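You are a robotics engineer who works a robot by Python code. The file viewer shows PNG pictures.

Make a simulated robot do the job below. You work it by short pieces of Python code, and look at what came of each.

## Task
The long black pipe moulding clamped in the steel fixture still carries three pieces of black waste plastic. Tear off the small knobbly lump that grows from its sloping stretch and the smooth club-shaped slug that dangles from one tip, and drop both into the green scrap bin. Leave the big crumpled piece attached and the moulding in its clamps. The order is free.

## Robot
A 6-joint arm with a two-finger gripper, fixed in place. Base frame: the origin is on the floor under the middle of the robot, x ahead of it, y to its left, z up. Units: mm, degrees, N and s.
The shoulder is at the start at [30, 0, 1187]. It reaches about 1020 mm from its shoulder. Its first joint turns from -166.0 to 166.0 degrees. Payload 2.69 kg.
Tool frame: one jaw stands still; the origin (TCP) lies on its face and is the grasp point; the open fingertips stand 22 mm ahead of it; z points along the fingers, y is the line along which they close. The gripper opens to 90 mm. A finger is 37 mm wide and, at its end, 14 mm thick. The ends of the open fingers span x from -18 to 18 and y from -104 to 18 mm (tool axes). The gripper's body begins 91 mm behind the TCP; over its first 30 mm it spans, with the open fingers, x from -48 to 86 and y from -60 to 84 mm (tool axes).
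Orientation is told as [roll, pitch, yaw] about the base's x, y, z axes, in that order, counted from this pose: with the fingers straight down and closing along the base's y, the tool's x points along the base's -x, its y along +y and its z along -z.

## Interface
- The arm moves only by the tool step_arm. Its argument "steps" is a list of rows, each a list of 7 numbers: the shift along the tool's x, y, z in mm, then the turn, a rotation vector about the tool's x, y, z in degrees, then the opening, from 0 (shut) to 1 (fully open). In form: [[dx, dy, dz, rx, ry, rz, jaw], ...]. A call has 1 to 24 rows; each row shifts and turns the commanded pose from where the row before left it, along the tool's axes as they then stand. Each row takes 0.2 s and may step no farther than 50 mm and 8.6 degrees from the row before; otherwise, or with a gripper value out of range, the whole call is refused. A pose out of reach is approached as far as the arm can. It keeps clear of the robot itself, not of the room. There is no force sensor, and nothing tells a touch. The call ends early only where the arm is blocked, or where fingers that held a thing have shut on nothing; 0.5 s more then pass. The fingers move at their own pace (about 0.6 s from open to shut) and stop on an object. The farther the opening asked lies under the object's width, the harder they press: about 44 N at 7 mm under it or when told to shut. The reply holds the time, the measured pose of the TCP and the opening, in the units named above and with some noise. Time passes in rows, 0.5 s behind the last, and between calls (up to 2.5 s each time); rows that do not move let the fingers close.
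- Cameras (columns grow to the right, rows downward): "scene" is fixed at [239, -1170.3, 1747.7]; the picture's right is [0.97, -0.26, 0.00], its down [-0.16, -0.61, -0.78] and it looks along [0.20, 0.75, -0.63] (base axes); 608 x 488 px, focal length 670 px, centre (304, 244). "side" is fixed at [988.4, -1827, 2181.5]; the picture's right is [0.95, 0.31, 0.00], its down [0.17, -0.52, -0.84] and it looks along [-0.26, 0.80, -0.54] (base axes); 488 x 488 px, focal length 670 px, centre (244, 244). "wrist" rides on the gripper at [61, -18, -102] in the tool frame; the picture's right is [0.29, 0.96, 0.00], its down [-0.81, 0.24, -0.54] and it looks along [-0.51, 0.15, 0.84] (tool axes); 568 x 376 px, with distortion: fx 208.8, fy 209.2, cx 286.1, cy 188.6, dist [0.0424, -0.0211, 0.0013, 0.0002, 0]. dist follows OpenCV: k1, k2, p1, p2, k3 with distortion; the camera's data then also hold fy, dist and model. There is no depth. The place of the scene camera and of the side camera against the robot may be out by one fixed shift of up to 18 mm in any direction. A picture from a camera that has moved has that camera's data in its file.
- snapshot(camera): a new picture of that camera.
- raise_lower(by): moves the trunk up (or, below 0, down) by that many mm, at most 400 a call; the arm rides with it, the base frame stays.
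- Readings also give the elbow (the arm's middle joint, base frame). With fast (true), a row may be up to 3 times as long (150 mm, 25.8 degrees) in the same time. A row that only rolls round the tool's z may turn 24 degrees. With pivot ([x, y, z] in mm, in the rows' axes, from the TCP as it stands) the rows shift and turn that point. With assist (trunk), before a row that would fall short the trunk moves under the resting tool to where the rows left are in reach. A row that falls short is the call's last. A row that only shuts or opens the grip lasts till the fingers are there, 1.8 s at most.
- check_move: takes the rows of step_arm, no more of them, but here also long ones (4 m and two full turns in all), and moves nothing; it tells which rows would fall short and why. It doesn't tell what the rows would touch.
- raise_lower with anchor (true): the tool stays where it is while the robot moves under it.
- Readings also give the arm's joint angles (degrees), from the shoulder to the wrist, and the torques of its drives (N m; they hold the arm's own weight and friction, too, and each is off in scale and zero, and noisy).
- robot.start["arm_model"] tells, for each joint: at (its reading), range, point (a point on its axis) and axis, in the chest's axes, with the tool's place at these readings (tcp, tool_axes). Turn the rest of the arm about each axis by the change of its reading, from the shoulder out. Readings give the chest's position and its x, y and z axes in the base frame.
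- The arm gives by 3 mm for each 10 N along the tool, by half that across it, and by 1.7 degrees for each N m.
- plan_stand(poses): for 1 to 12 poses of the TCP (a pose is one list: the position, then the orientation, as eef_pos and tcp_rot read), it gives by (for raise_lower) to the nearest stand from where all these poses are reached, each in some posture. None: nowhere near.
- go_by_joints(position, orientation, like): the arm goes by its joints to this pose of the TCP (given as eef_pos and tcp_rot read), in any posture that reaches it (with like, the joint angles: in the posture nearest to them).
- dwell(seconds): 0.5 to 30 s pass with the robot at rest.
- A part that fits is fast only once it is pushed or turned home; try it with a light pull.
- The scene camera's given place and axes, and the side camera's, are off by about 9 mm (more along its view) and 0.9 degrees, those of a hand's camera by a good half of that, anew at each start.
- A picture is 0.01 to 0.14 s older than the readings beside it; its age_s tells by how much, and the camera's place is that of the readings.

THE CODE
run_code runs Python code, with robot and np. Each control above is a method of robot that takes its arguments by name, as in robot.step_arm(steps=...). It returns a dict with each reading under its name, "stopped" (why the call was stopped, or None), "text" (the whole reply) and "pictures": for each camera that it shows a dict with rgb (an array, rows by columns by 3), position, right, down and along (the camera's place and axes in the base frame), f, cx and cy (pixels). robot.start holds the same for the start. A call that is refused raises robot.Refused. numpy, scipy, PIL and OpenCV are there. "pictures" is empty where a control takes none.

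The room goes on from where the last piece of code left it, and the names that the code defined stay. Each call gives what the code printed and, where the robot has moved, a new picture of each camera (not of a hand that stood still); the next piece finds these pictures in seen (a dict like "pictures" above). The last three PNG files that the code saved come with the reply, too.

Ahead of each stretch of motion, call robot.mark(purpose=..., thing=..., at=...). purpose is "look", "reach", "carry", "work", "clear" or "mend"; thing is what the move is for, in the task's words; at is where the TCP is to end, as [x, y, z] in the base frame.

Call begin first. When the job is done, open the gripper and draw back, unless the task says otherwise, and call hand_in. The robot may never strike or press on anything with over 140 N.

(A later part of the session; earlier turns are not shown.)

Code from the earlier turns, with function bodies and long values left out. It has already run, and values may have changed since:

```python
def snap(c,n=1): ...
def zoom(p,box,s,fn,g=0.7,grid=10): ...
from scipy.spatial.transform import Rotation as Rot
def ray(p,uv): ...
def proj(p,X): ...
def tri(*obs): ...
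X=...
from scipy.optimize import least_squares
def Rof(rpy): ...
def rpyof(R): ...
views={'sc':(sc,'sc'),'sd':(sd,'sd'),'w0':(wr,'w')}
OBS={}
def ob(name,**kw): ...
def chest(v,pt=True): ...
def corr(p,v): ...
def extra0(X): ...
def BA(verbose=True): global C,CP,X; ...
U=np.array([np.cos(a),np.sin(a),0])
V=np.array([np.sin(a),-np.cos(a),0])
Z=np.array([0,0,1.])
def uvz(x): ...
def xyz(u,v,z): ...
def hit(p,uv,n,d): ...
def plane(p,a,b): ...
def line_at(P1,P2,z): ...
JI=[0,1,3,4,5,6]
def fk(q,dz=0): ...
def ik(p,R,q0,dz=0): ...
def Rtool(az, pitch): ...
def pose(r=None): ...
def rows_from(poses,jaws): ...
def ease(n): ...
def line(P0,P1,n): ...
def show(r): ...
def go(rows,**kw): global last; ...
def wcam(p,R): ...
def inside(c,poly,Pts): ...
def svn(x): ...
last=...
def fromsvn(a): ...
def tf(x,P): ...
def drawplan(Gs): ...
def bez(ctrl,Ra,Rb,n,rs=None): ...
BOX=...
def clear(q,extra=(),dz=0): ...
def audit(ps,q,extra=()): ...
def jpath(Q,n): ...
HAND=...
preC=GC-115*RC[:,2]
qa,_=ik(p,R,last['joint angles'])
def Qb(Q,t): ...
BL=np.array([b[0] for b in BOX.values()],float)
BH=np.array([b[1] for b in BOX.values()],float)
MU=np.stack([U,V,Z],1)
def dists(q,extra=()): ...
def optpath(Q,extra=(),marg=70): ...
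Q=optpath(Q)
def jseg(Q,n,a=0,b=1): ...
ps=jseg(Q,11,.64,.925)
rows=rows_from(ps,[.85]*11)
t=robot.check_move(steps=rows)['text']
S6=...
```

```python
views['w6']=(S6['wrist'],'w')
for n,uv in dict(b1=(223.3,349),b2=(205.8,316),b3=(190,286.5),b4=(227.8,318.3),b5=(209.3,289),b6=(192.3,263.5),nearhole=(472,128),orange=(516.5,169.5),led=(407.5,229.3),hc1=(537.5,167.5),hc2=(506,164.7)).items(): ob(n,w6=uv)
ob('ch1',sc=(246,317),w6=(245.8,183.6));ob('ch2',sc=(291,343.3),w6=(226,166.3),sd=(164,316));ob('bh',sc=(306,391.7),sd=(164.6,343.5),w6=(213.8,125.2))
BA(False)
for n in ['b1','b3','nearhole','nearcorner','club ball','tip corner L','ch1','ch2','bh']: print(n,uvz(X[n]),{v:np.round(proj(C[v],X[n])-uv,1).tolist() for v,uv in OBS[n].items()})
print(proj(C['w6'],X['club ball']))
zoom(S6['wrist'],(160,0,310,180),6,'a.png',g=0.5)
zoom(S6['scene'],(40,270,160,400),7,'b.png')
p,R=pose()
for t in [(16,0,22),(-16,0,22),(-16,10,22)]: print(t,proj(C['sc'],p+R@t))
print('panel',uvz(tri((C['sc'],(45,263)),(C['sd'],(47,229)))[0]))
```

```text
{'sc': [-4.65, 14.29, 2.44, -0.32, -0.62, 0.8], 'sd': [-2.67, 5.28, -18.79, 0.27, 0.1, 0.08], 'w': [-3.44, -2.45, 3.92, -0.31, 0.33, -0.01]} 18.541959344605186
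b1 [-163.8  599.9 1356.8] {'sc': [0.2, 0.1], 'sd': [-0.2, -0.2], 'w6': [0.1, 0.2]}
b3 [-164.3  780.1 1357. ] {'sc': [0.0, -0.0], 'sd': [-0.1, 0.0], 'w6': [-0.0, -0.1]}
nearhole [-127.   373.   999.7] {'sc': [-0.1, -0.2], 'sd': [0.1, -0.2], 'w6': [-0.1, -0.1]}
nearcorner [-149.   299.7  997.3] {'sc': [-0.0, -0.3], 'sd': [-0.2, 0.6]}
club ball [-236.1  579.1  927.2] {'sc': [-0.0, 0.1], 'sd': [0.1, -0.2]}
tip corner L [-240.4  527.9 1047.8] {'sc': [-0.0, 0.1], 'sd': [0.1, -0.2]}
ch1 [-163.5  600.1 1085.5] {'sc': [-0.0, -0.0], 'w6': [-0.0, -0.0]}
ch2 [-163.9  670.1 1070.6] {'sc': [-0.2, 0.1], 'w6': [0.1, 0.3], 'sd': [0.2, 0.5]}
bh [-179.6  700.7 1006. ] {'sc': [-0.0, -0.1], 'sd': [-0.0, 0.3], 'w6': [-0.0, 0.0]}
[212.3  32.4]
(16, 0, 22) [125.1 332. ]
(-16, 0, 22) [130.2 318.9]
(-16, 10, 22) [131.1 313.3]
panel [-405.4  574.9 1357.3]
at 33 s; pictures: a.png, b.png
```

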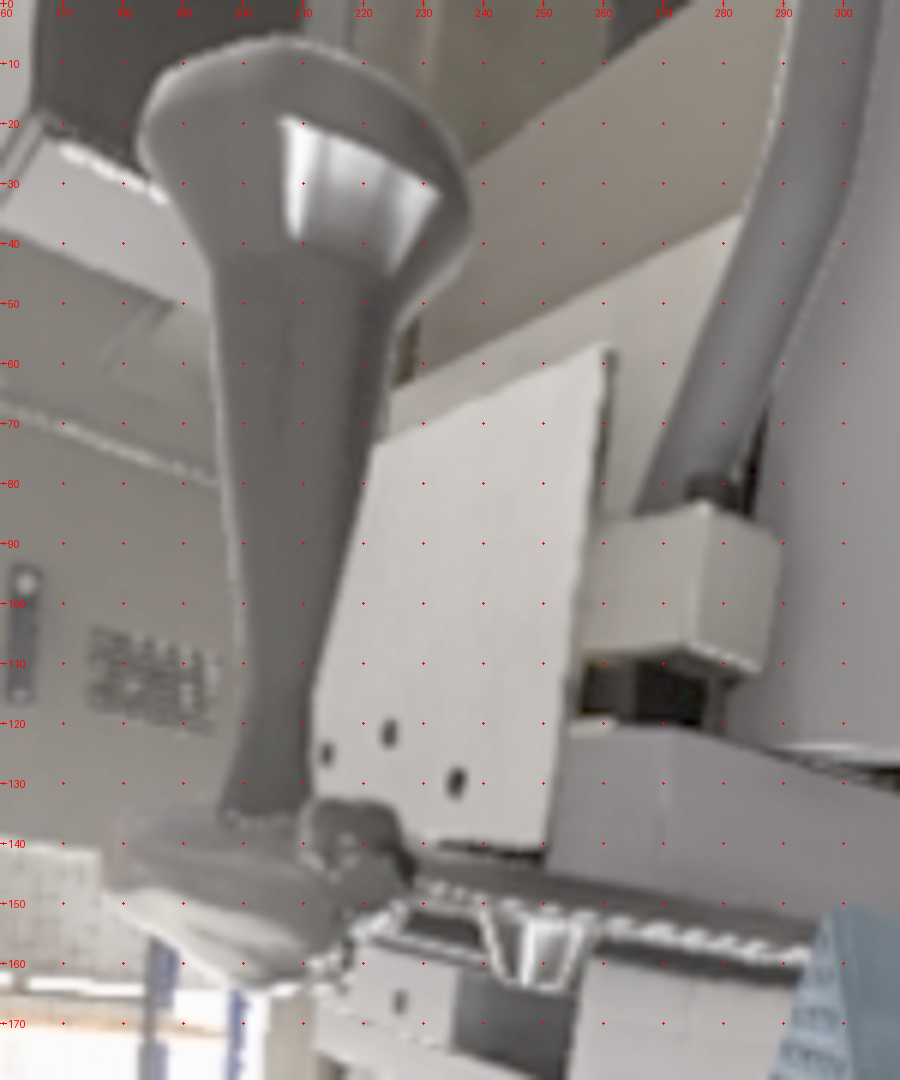

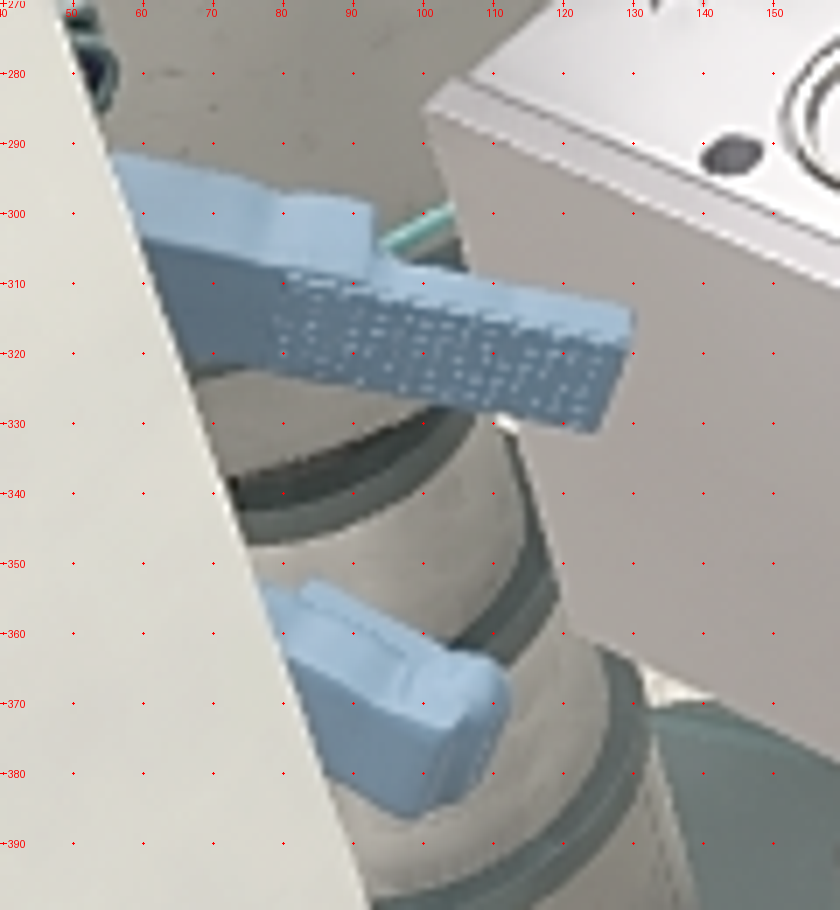

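```python
ED={'w6':[((195,45),(225,55)),((195.5,70),(221.5,74)),((197.5,90),(217.5,92)),((200,112),(212,113))],
'sc':[((201.7,408),(223,405)),((203,392),(216.5,390))],'sd':[((126.6,338),(135.6,337)),((127,331),(133.8,330))]}
def mray(c,a,b):
    o,d1=ray(c,a);_,d2=ray(c,b);d=d1+d2;return o,d/np.linalg.norm(d),np.arccos(d1@d2)/2
def axis(x): a=xyz(x[0],x[1],930);d=xyz(x[2],x[3],1030)-a;return a,d/np.linalg.norm(d)
E2={k:list(v) for k,v in ED.items()};E2['w6'].append(((182.5,21),(238,35)));E2['sc'].append(((194,422),(234,422)));E2['sd'].append(((123,346),(140.5,346)))
def f(x):
    a,d=axis(x);r=[]
    for k in E2:
        for e in E2[k]:
            o,m,_=mray(C[k],*e);n=np.cross(m,d);n/=np.linalg.norm(n);r.append((a-o)@n/(2 if k=='sd' else 1))
    return r
s=least_squares(f,[-236,579,-236,579]);print(s.x,s.fun);ca,cd=axis(s.x)
for k in E2:
    for e in E2[k]:
        o,m,h=mray(C[k],*e);t=np.linalg.lstsq(np.stack([m,-cd],1),ca-o,rcond=None)[0];print(k,'z',round((ca+cd*t[1])[2],1),'r',round(t[0]*np.sin(h),1))
for uv in [(203.5,136),(205,115)]:
    o,m=ray(C['w6'],uv);t=np.linalg.lstsq(np.stack([m,-cd],1),ca-o,rcond=None)[0];print(uv,uvz(ca+cd*t[1]))
for nm,uv,u_ in [('block low',(260,57),-180),('block top',(250,140),-180),('small block',(277,83),-165),('support',(271,121),-170)]: print(nm,uvz(hit(C['w6'],uv,U,u_)))
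```

```text
[-236.6  580.  -234.2  580.2] [ 0.1 -0.1  0.  -0.1 -0.3 -0.3  0.3  0.3 -0.4 -0.3 -0.3]
w6 z 943.6 r 14.6
w6 z 964.6 r 12.8
w6 z 983.3 r 10.0
w6 z 1005.4 r 6.1
w6 z 923.4 r 26.3
sc z 961.4 r 14.9
sc z 995.2 r 9.3
sc z 926.5 r 28.5
sd z 958.1 r 12.5
sd z 983.3 r 9.4
sd z 927.2 r 24.3
(203.5, 136) [-234.2  580.2 1030.6]
(205, 115) [-234.7  580.2 1008.2]
block low [-180.   576.1  928.2]
block top [-180.   575.3 1025.1]
small block [-165.   555.5  955.2]
support [-170.   549.7 1000.1]
at 33 s; pictures: none, as the robot has not moved
```

```python
BOX['nearcyl']=((-150,275,800),(-40,545,1002));BOX['tip']=((-252,524,1028),(-160,695,1068));BOX['nearclamp']=((-166,520,900),(-40,820,1440));BOX['block']=((-181,574,925),(-100,730,1030));BOX['nearleg']=((-170,500,0),(-60,820,900))
BL=np.array([b[0] for b in BOX.values()],float);BH=np.array([b[1] for b in BOX.values()],float)
def stem(z): return ca+cd*(z-930)/cd[2]
for hd,pt in [(20,10),(20,15),(23,12)]:
    RC=Rtool(-44.7+hd,pt)@Rot.from_rotvec([0,0,np.radians(4)]).as_matrix();GC=stem(965)+RC@[0,13,4]
    for back in (0,80):
        q,e=ik(GC+RC@[0,6*(back>0),-back],RC,[90,65,0,103,103,82,-169]);print(hd,pt,back,q,clear(q))
RC=Rtool(-44.7+21,13)@Rot.from_rotvec([0,0,np.radians(4)]).as_matrix();GC=stem(966)+RC@[0,13,4];preC=GC+RC@[0,5,-75]
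p,R=pose();ps=bez([p,preC-35*RC[:,2]-5*Z,preC],R,RC,7)
audit(ps,last['joint angles']);rows=rows_from(ps,[.8,.75,.7,.65,.6,.6,.6]);print(robot.check_move(steps=rows)['text'])
zoom(S6['side'],(30,200,150,320),8,'a.png')
```

```text
20 10 0 [  88.4   57.9    0.   112.2  114.3   75.8 -166.9] ((20, 'block', 4), 437)
20 10 80 [  97.5   54.7    0.   119.2  106.1   78.2 -170. ] ((34, 'tip', 0), 383)
20 15 0 [  88.    55.3    0.   113.1  113.4   70.1 -165. ] ((20, 'block', 0), 438)
20 15 80 [  96.7   50.9    0.   120.5  105.6   72.5 -167.4] ((29, 'tip', 0), 385)
23 12 0 [  88.9   57.3    0.   110.7  109.9   73.6 -164.5] ((20, 'block', 0), 441)
23 12 80 [  97.9   53.7    0.   117.2  101.7   76.  -166.8] ((32, 'tip', 0), 392)
[-238.6  420.8 1054.1] [ 104.7   37.2    0.   121.9   75.7   69.9 -150.8] 0.0 ((54, 'tip', 2), 355)
[-240.1  425.8 1048.2] [ 104.5   38.3    0.   121.8   77.5   69.8 -152.2] 0.0 ((53, 'tip', 2), 357)
[-243.   436.8 1035.7] [ 103.8   40.8    0.   121.5   81.5   70.  -155. ] 0.0 ((51, 'tip', 2), 360)
[-246.2  452.1 1019.6] [ 102.8   44.1    0.   120.9   86.9   70.6 -158.6] 0.0 ((52, 'tip', 2), 366)
[-248.3  468.6 1004.5] [ 101.4   47.3    0.   120.1   92.4   71.5 -161.9] 0.0 ((39, 'tip', 0), 373)
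[-248.4  486.8  991.5] [  99.5   50.3    0.   119.2   98.1   72.9 -164.9] 0.0 ((30, 'tip', 0), 381)
[-246.   502.   984.6] [  97.7   52.1    0.   118.8  102.7   74.1 -166.7] 0.0 ((30, 'tip', 0), 387)
[-243.7  509.3  983.2] [  96.7   52.7    0.   118.8  104.9   74.7 -167.5] 0.0 ((31, 'tip', 0), 390)
max step 22.46944749858541 3.43580815675289
every row is in reach
at 33 s; pictures: scene, wrist, side, a.png
```

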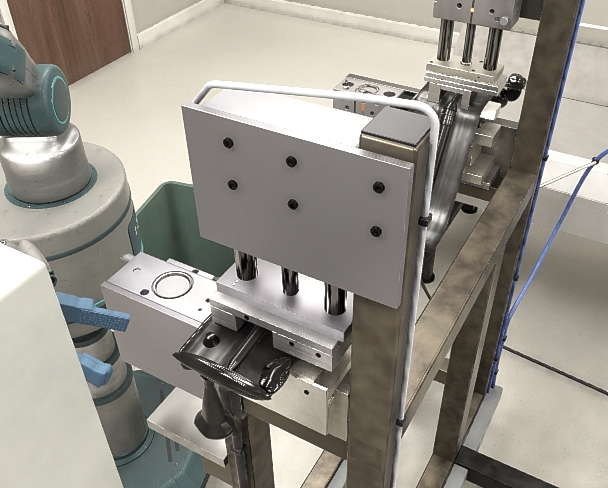

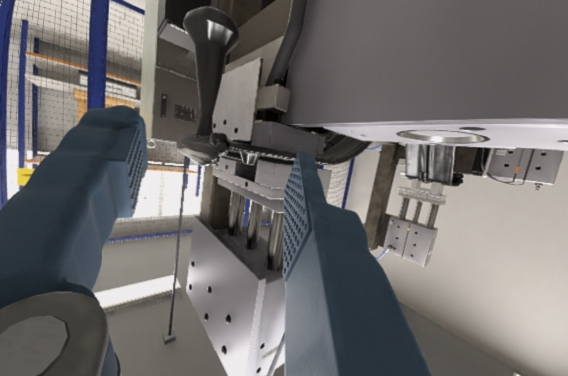

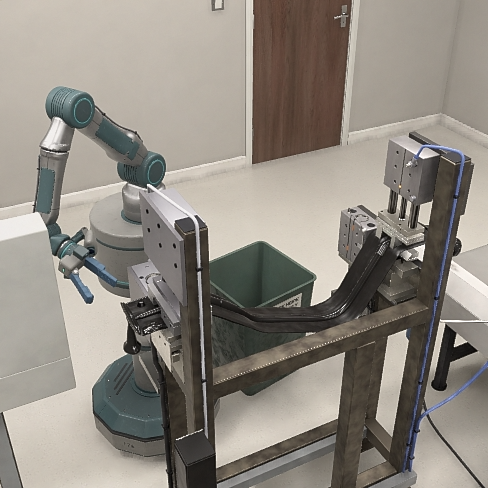

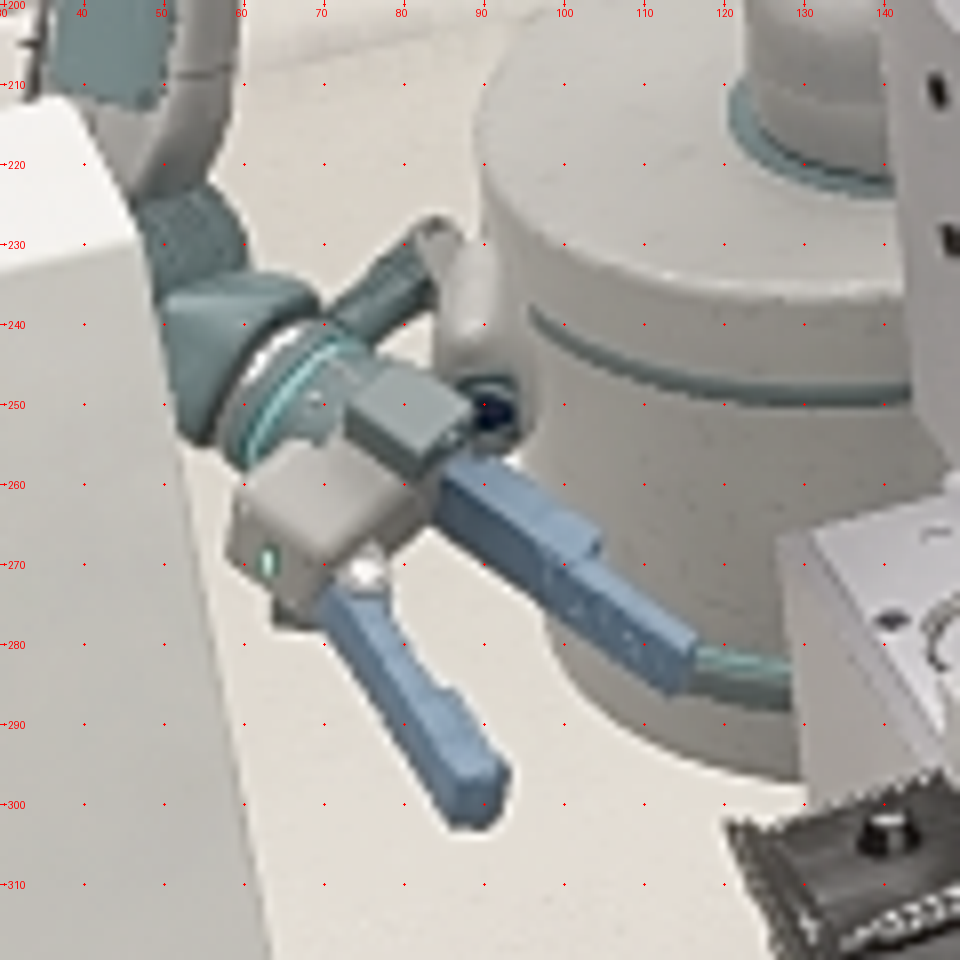

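```python
for uv in [(95,254),(95,246),(92.5,231),(85,227)]:
    for x_ in (-20,10): print(uv,R.T@(hit(C['sd'],uv,R[:,0],p@R[:,0]+x_)-p))
robot.mark(purpose='reach',thing='smooth club-shaped slug',at=[float(v) for v in preC])
go(rows)
S7={c:snap(c,4) for c in ['side','wrist','scene']}
zoom(S7['wrist'],(170,50,370,280),5,'a.png',g=0.5)
p,R=pose();print(R.T@(stem(966)-p))
```

```text
(95, 254) [-20.   32.8 -80.4]
(95, 254) [ 10.   53.2 -91.6]
(95, 246) [-20.   55.7 -99. ]
(95, 246) [  10.    76.6 -110.6]
(92.5, 231) [ -20.    94.6 -140.1]
(92.5, 231) [  10.   116.1 -152.5]
(85, 227) [ -20.    90.6 -165.4]
(85, 227) [  10.   112.  -178.2]
None t 35.3 pos [191.8, -531.7, 984.2] uvz [-243.   510.3  984.2] rot [17.2, -76.7, -41.4] open 54.3 
 q [96.7, 52.4, 0.0, 119.3, 105.2, 75.0, -168.0] tau [-0.17, -36.98, 0.41, -3.78, 0.07, 1.5, -0.12] chest [0.1, -3.4, 1186.2]
[  1.6 -18.3  70.1]
at 35 s; pictures: scene, wrist, side, a.png
```

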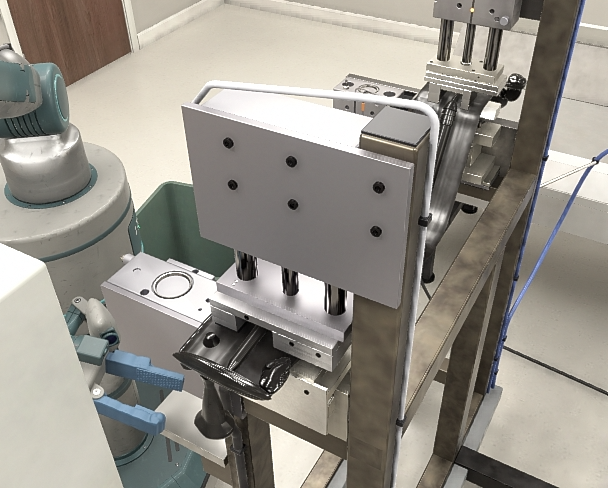

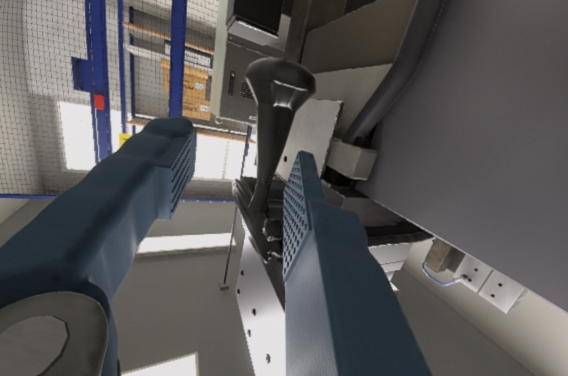

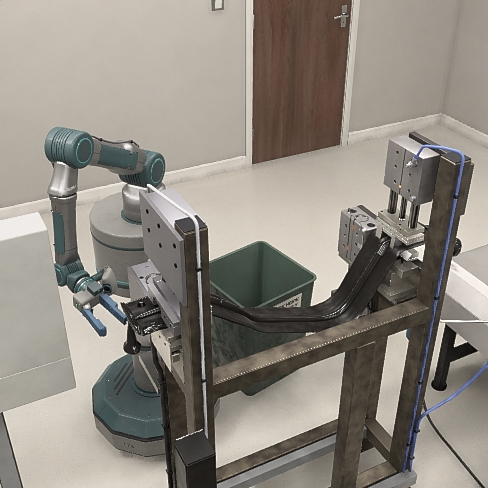

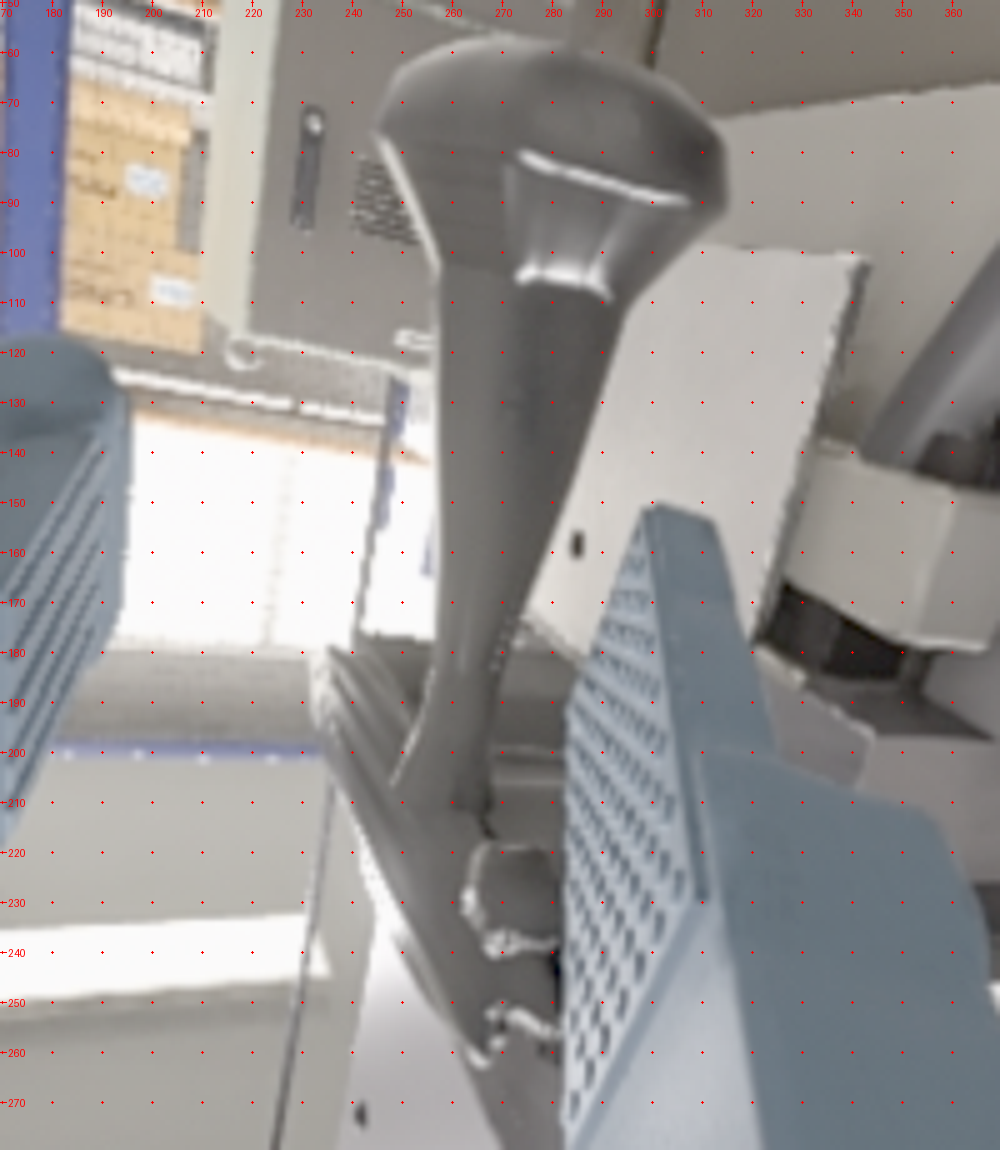

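```python
C['w7']=corr(S7['wrist'],CP['w'])
E2['w7']=[((244.5,75),(315,90)),((257,102),(295,112)),((257,130),(287,137)),((257,160),(277.5,164)),((256,183),(269.5,186))]
s=least_squares(f,[-236,579,-236,579]);print(s.x,s.fun);ca,cd=axis(s.x)
for e in E2['w7']:
    o,m,h=mray(C['w7'],*e);t=np.linalg.lstsq(np.stack([m,-cd],1),ca-o,rcond=None)[0];print('z',round((ca+cd*t[1])[2],1),'r',round(t[0]*np.sin(h),1),RC.T@(ca+cd*t[1]-GC))
print('block',uvz(tri((C['w6'],(260,57)),(C['w7'],(341,100)))[0]),'small',uvz(tri((C['w6'],(277,83)),(C['w7'],(362.5,147)))[0]))
zoom(S7['scene'],(50,280,200,440),6,'a.png')
zoom(S7['side'],(50,250,150,350),9,'b.png')
```

```text
[-236.   579.3 -233.6  579.5] [-0.7 -0.9 -0.8 -1.  -1.1 -0.5  0.2  0.2 -0.2 -0.  -0.1  0.8  0.8  1.1  1.1  0.5]
z 925.7 r 26.7 [ 39.4 -15.8   4.2]
z 943.0 r 15.2 [ 22.5 -14.2   0.5]
z 963.4 r 12.5 [  2.7 -12.4  -3.9]
z 987.6 r 8.9 [-20.8 -10.2  -9.1]
z 1008.5 r 6.1 [-41.2  -8.3 -13.6]
block [-175.4  582.1  924.7] small [-170.7  544.5  958.2]
at 35 s; pictures: a.png, b.png
```

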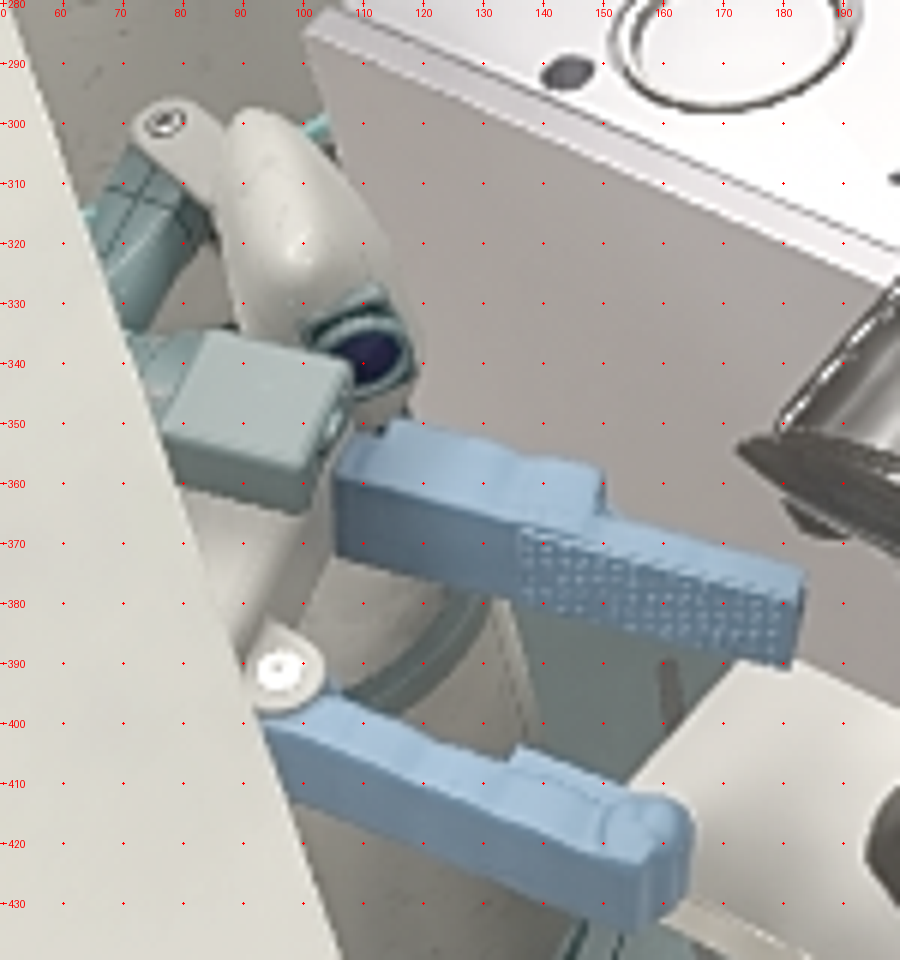

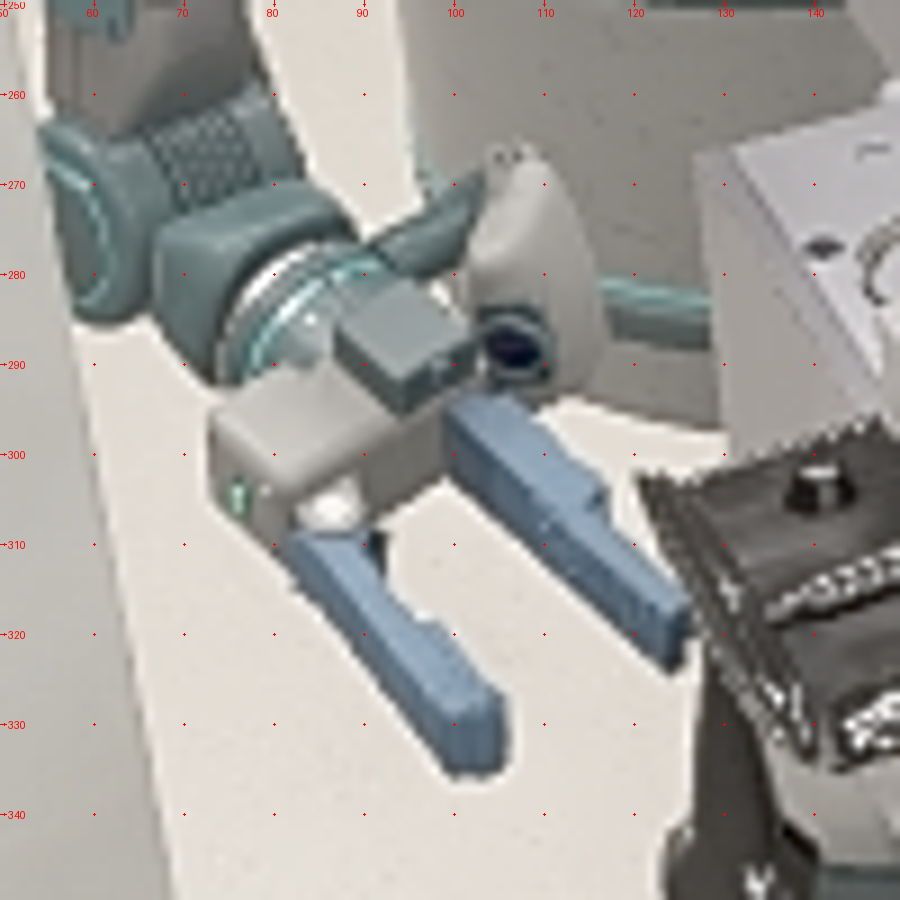

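```python
for uv in [(293,118),(287,137),(257,112)]: print(RC.T@(hit(C['w7'],uv,RC[:,2],GC@RC[:,2]-2)-GC))
ys=(RC.T@(hit(C['w7'],(293,118),RC[:,2],GC@RC[:,2]-2)-GC))[1]
GC2=GC+RC@[0,ys-0.3,4]
robot.mark(purpose='reach',thing='smooth club-shaped slug',at=[float(v) for v in GC2])
ps=line(pose(),(GC2+RC@[0,4,0],RC),7)+[(GC2+RC@[0,1.5,0],RC),(GC2,RC),(GC2,RC),(GC2,RC)]
go(rows_from(ps,[.6,.6,.56,.52,.48,.48,.48,.42,.36,.3,0]))
print(RC.T@(pose()[0]-GC2))
zoom(snap('wrist',3),(170,50,370,320),4,'a.png',g=0.5)
zoom(snap('scene',3),(120,320,280,470),6,'b.png')
```

```text
[19.1  1.5 -2. ]
[ 3.   1.4 -2. ]
[ 15.2 -26.9  -2. ]
None t 37.9 pos [259.7, -563.7, 965.5] uvz [-218.   581.1  965.5] rot [16.7, -76.2, -40.7] open 25.4 
 q [87.9, 56.1, 0.0, 112.7, 112.8, 72.3, -165.5] tau [0.78, -38.81, -0.24, -4.7, 0.47, 0.98, -0.09] chest [1.1, -3.0, 1186.0]
[-0.   2.1 -0.8]
at 38 s; pictures: scene, wrist, side, a.png, b.png
```

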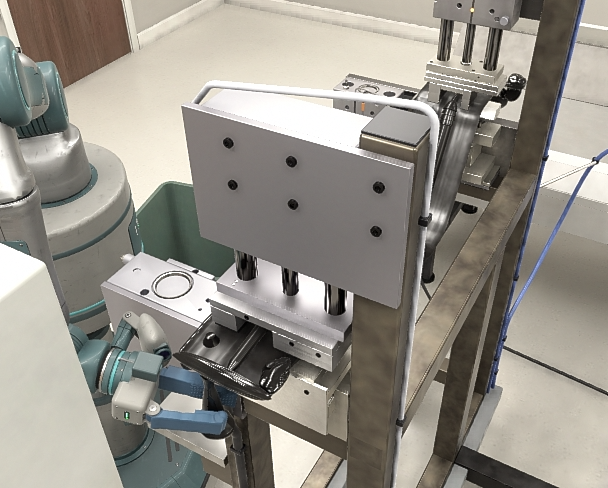

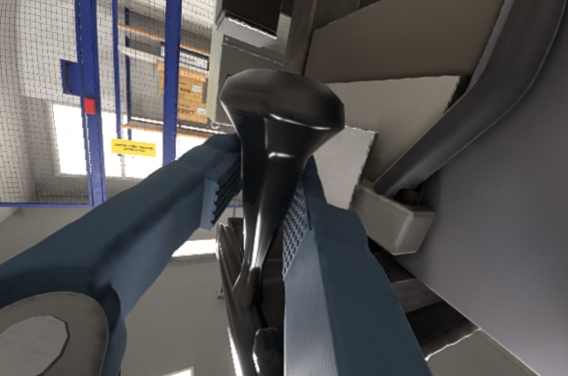

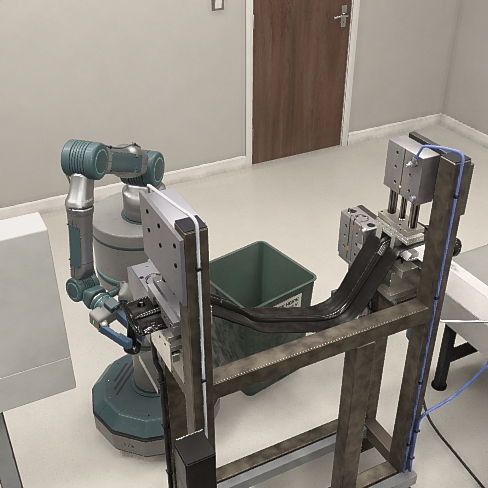

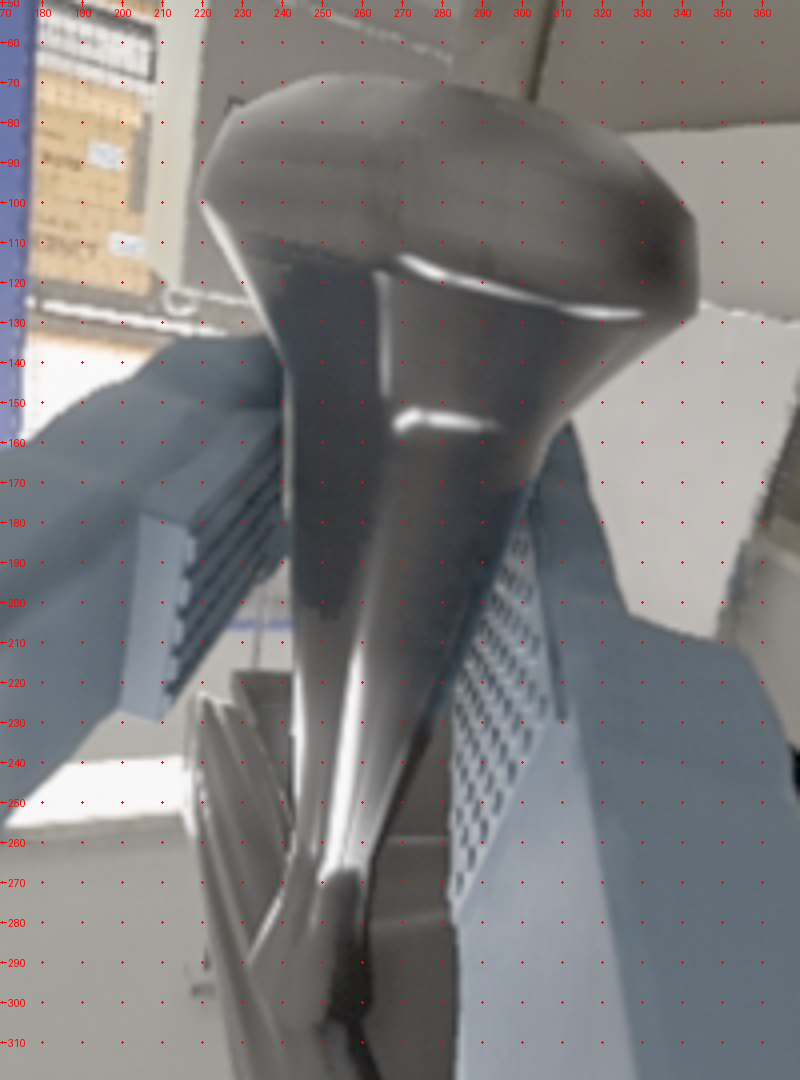

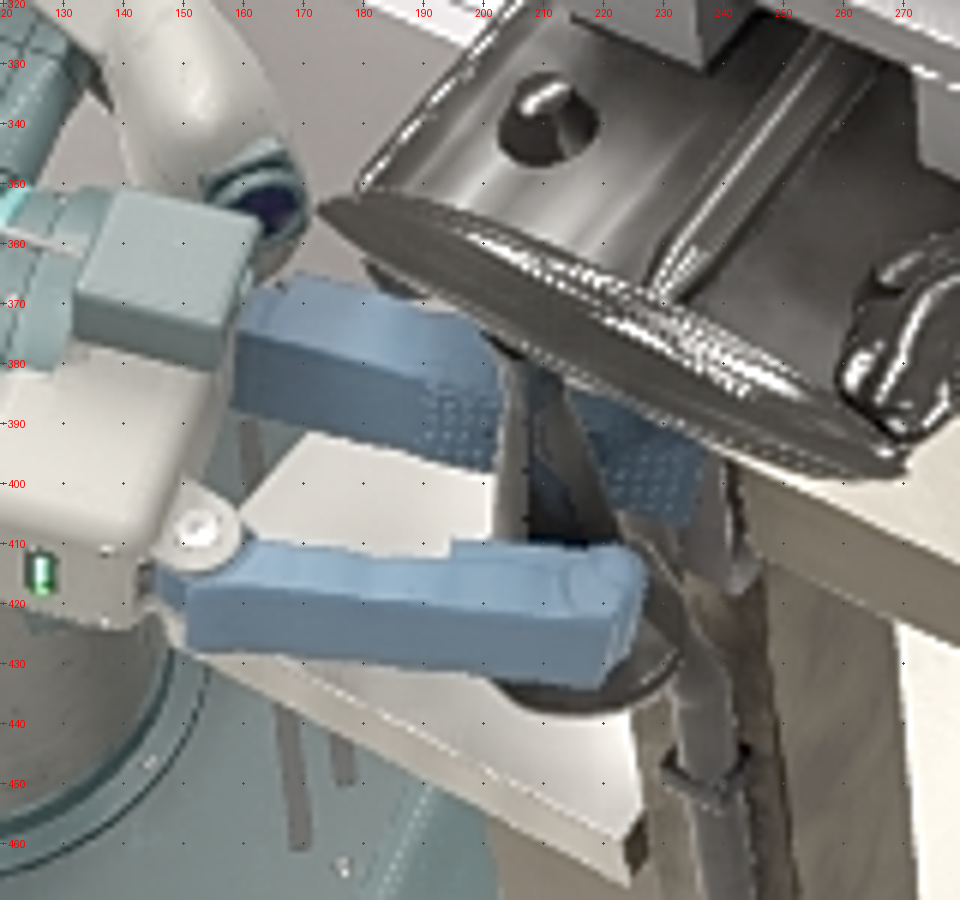

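```python
p,R=pose();dv=R.T@(-cd)*12+[0,1,-2.5]
robot.mark(purpose='work',thing='smooth club-shaped slug',at=[float(v) for v in p+R@dv])
go([[*map(float,dv/5),0,0,0,0]]*5)
print(R.T@(pose()[0]-p),dv)
zoom(snap('wrist',3),(170,50,370,370),3.5,'a.png',g=0.5,grid=20)
zoom(snap('scene',3),(120,320,280,470),6,'b.png')
```

```text
None t 39.1 pos [259.8, -563.7, 965.2] uvz [-217.9  581.2  965.2] rot [14.5, -76.6, -38.9] open 24.9 
 q [87.8, 56.4, 0.0, 112.6, 113.5, 72.4, -166.2] tau [3.69, -13.81, 0.02, 0.23, -0.5, -4.62, -0.07] chest [0.6, -1.3, 1187.4]
[0.3 0.  0.2] [11.7 -0.1  0.1]
at 39 s; pictures: scene, wrist, side, a.png, b.png
```

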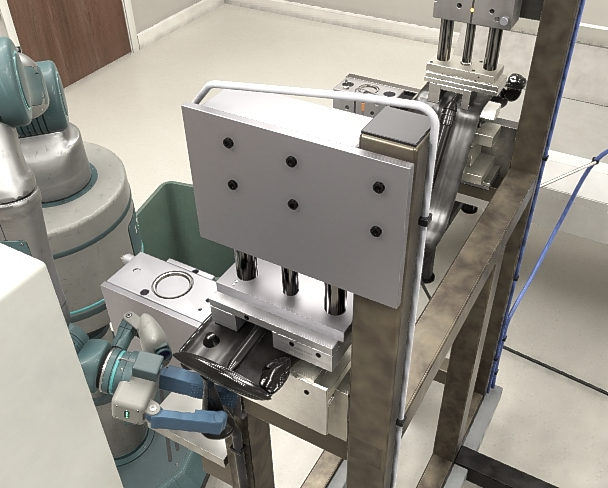

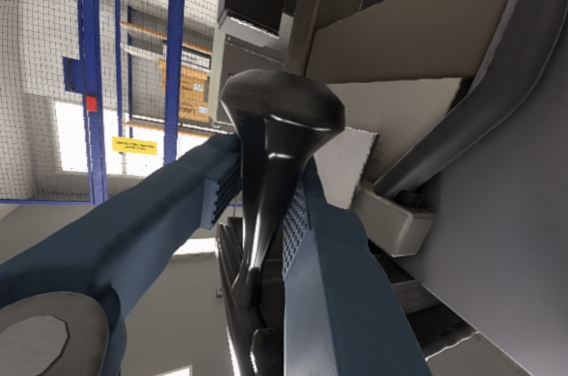

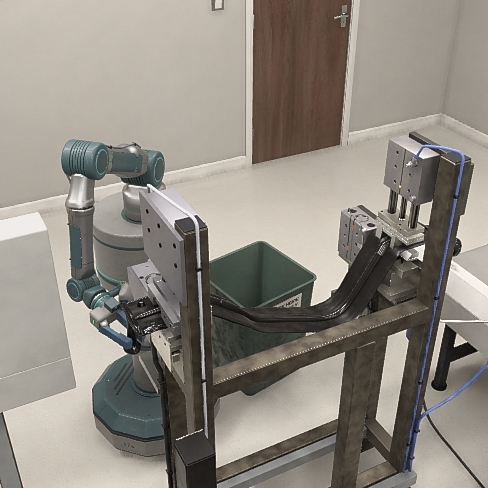

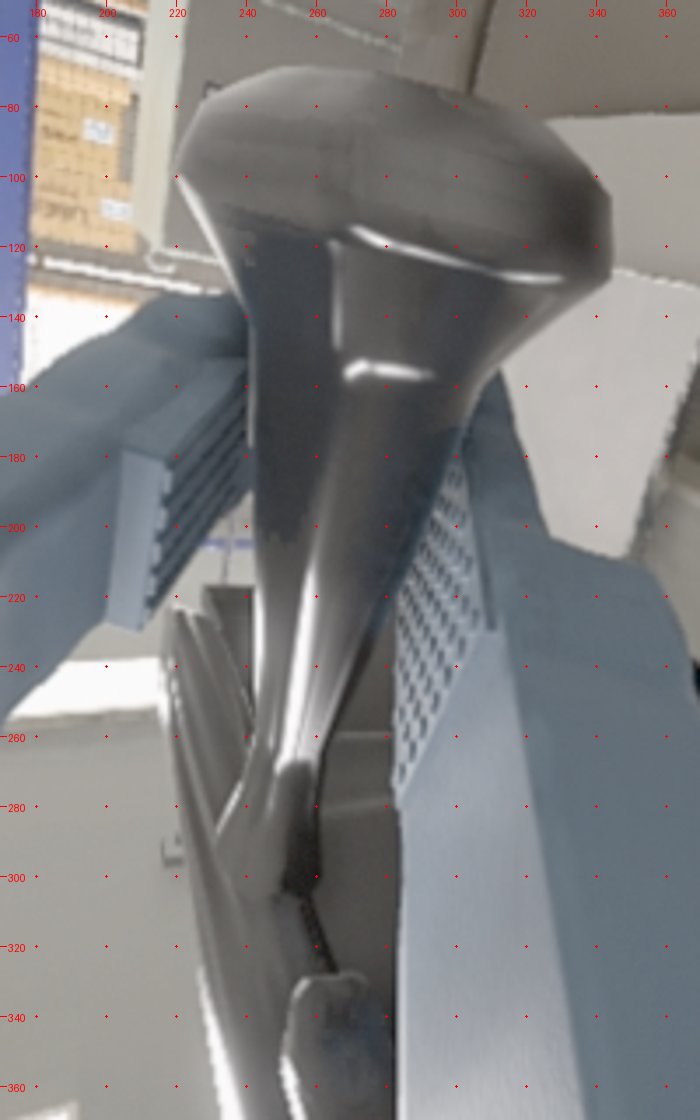

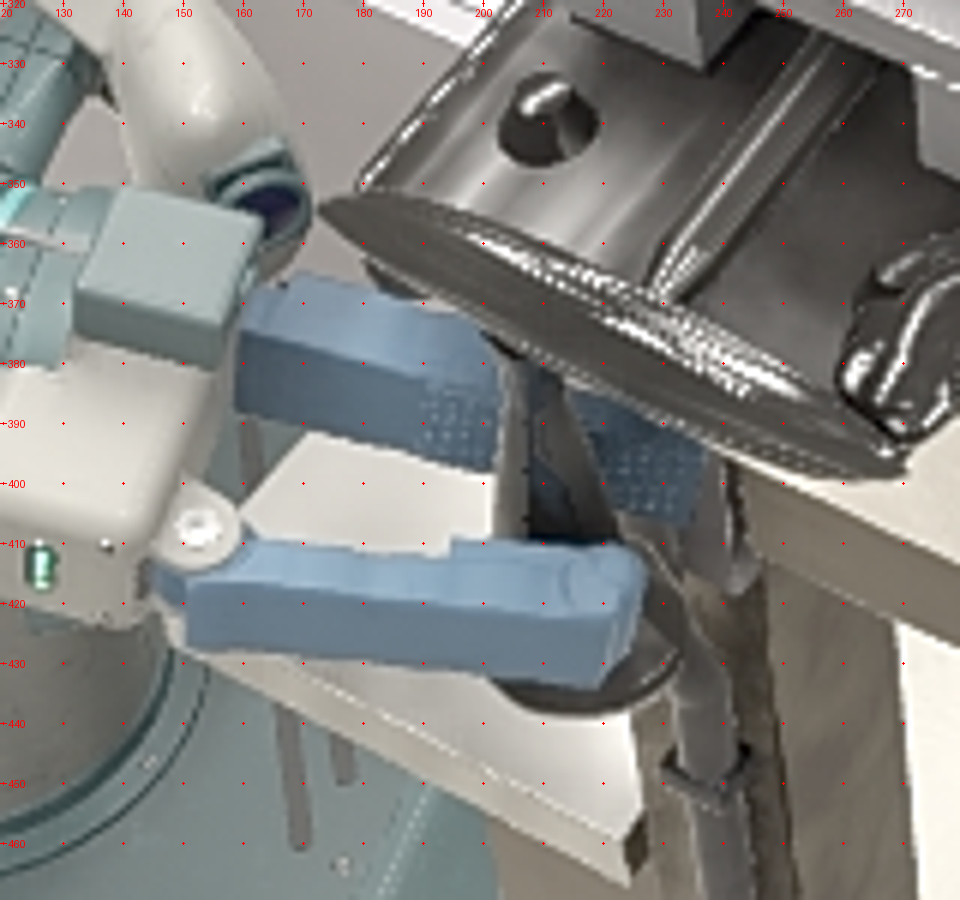

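```python
tauC=np.array([0.78,-38.81,-0.24,-4.7,0.47,0.98,-0.09])
def wrench(r):
    q=np.array(r['joint angles']);p,R,pj,ax=fk(q)
    J=np.array([np.r_[np.cross(ax[j],(p-pj[j])/1000),ax[j]] for j in JI]);dt=(np.array(r['joint torques'])-tauC)[JI]
    w=np.array([1/1.5,1/1.5,1,3,3,8]);A=np.vstack([J*w[:,None],np.c_[np.zeros((3,3)),np.eye(3)*2]])
    x=np.linalg.lstsq(A,np.r_[dt*w,0,0,0],rcond=None)[0];return R.T@x[:3],R.T@x[3:]
print(wrench(last))
pC,RCm=p,R
robot.mark(purpose='work',thing='smooth club-shaped slug',at=[float(v) for v in p+R@[12,-10,0]])
go([[0,-1.6,0,0,0,-.4,0]]*5,pivot=[-62,-9,-18])
print(RCm.T@(pose()[0]-pC),wrench(last))
zoom(snap('wrist',3),(170,50,370,370),3.5,'a.png',g=0.5,grid=20)
zoom(snap('scene',3),(120,320,280,470),6,'b.png')
```

```text
(array([32.3, -3.2,  5.2]), array([-0.3, -1.3,  0. ]))
None t 40.3 pos [260.4, -564.4, 963.4] uvz [-218.   582.1  963.4] rot [10.5, -76.5, -34.9] open 24.9 
 q [87.9, 56.5, 0.0, 112.1, 113.4, 71.9, -166.7] tau [16.6, -16.07, 0.11, -7.11, 4.09, -6.49, -0.64] chest [0.9, 1.6, 1186.2]
[ 1.8 -0.5  1.4] (array([ 35.6, -25.7,  -0.3]), array([-0.3, -1.4, -0.5]))
at 40 s; pictures: scene, wrist, side, a.png, b.png
```

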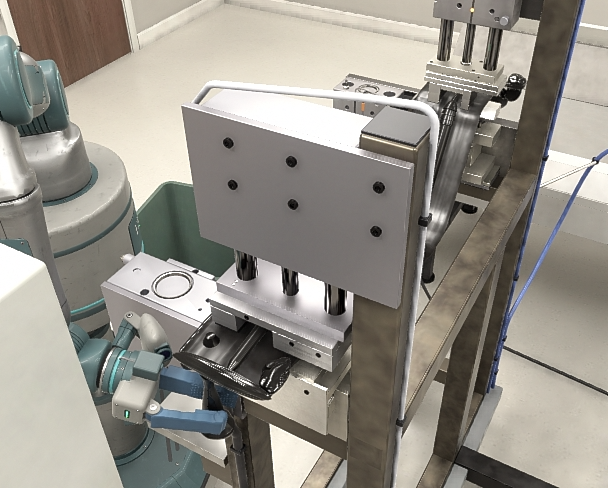

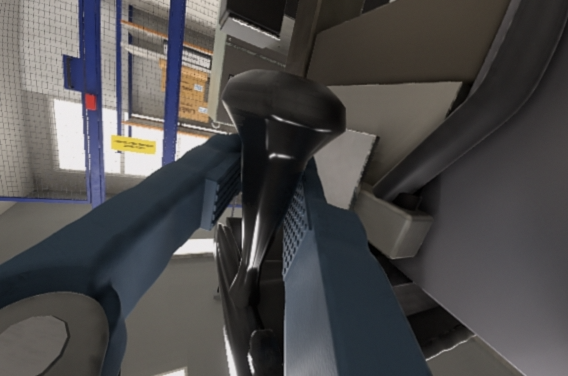

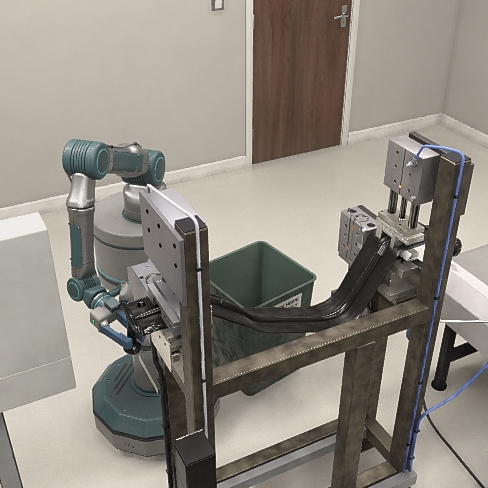

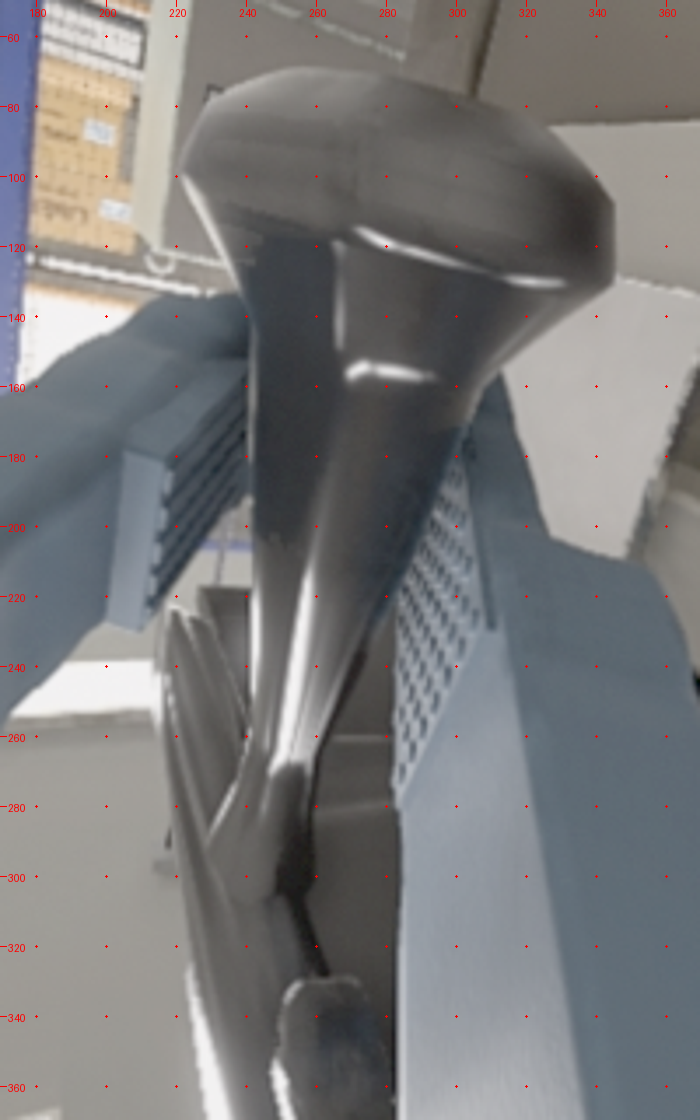

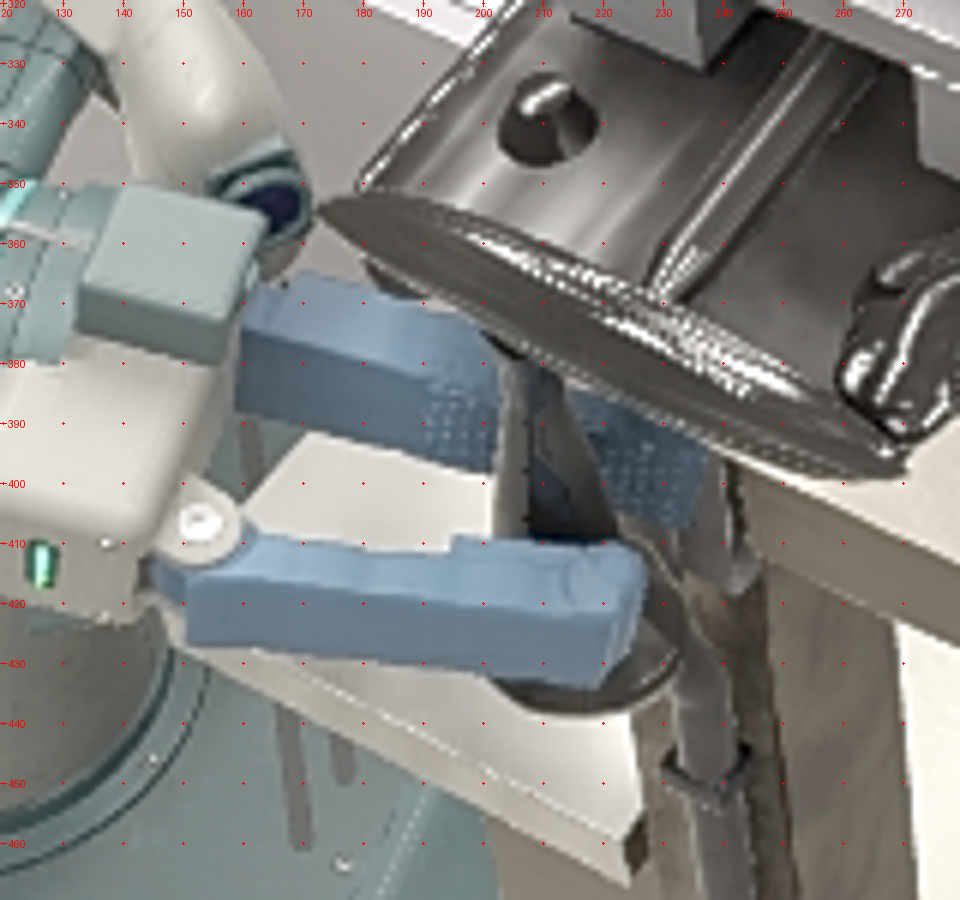

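```python
q=np.array(last['joint angles']);p,R,pj,ax=fk(q)
J=np.array([np.r_[R.T@np.cross(ax[j],(p-pj[j])/1000),R.T@ax[j]] for j in JI])
with np.printoptions(precision=3):
    print(J)
    for t in ([3.69,-13.81,0.02,0.23,-0.5,-4.62,-0.07],last['joint torques']):
        dt=(np.array(t)-tauC)[JI];print(dt,np.linalg.solve(J,dt),np.linalg.lstsq(J[:,:3],dt,rcond=None)[0])
print(last['text'])
```

```text
[[ 0.078 -0.445 -0.413  0.972 -0.043  0.23 ]
 [ 0.591  0.174  0.036 -0.186  0.452  0.872]
 [ 0.268  0.36  -0.129 -0.186  0.452  0.872]
 [-0.052 -0.22  -0.     0.925 -0.219  0.311]
 [-0.232  0.055  0.    -0.23  -0.973  0.   ]
 [ 0.     0.    -0.     0.     0.     1.   ]]
[ 2.91 25.    4.93 -0.97 -5.6   0.02] [ 49.222 -13.221  10.394  -2.858  -6.029   0.017] [40.495 -8.593 11.35 ]
[15.82 22.74 -2.41  3.62 -7.47 -0.55] [ 53.901 -37.434   4.77   -3.309  -6.476  -0.553] [ 43.725 -32.388   6.568]
time_s: 40.3
eef_pos: [260.4, -564.4, 963.4]
tcp_rot: [10.5, -76.5, -34.9]
opening: 24.9
joint angles: [87.9, 56.5, 0.0, 112.1, 113.4, 71.9, -166.7]
joint torques: [16.6, -16.07, 0.11, -7.11, 4.09, -6.49, -0.64]
elbow: [43.6, -360.3, 1378.0]
joints allow a turn about the tool's z of: [340.0, 0.0]
trunk travel left (down, up): [-256.0, 284.0]
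chest position: [0.9, 1.6, 1186.2]
chest axes: [[1.0, 0.0006, -0.0015], [-0.0006, 1.0, -0.0019], [0.0015, 0.0019, 1.0]]
at 40 s; pictures: none, as the robot has not moved
```

```python
def force(r):
    q=np.array(r['joint angles']);p,R,pj,ax=fk(q)
    J=np.array([R.T@np.cross(ax[j],(p-pj[j])/1000) for j in JI]);return np.linalg.lstsq(J,(np.array(r['joint torques'])-tauC)[JI],rcond=None)[0]
robot.mark(purpose='work',thing='smooth club-shaped slug',at=[float(v) for v in pC+RCm@[16,-15,0]])
go([[1.1,-1.2,0,0,0,0,0]]*4)
print(RCm.T@(pose()[0]-pC),force(last))
zoom(snap('wrist',3),(170,50,370,370),3.5,'a.png',g=0.5,grid=20)
zoom(snap('scene',3),(120,320,280,470),6,'b.png')
```

```text
None t 41.3 pos [260.4, -564.5, 963.4] uvz [-218.1  582.2  963.4] rot [10.1, -76.4, -34.7] open 24.9 
 q [88.0, 56.8, 0.0, 111.5, 113.1, 71.8, -166.2] tau [27.31, -8.32, 0.8, -9.15, 7.43, -9.86, -0.79] chest [2.9, 4.9, 1187.5]
[ 1.8 -0.6  1.4] [ 60.8 -51.2   4.4]
at 41 s; pictures: scene, wrist, side, a.png, b.png
```

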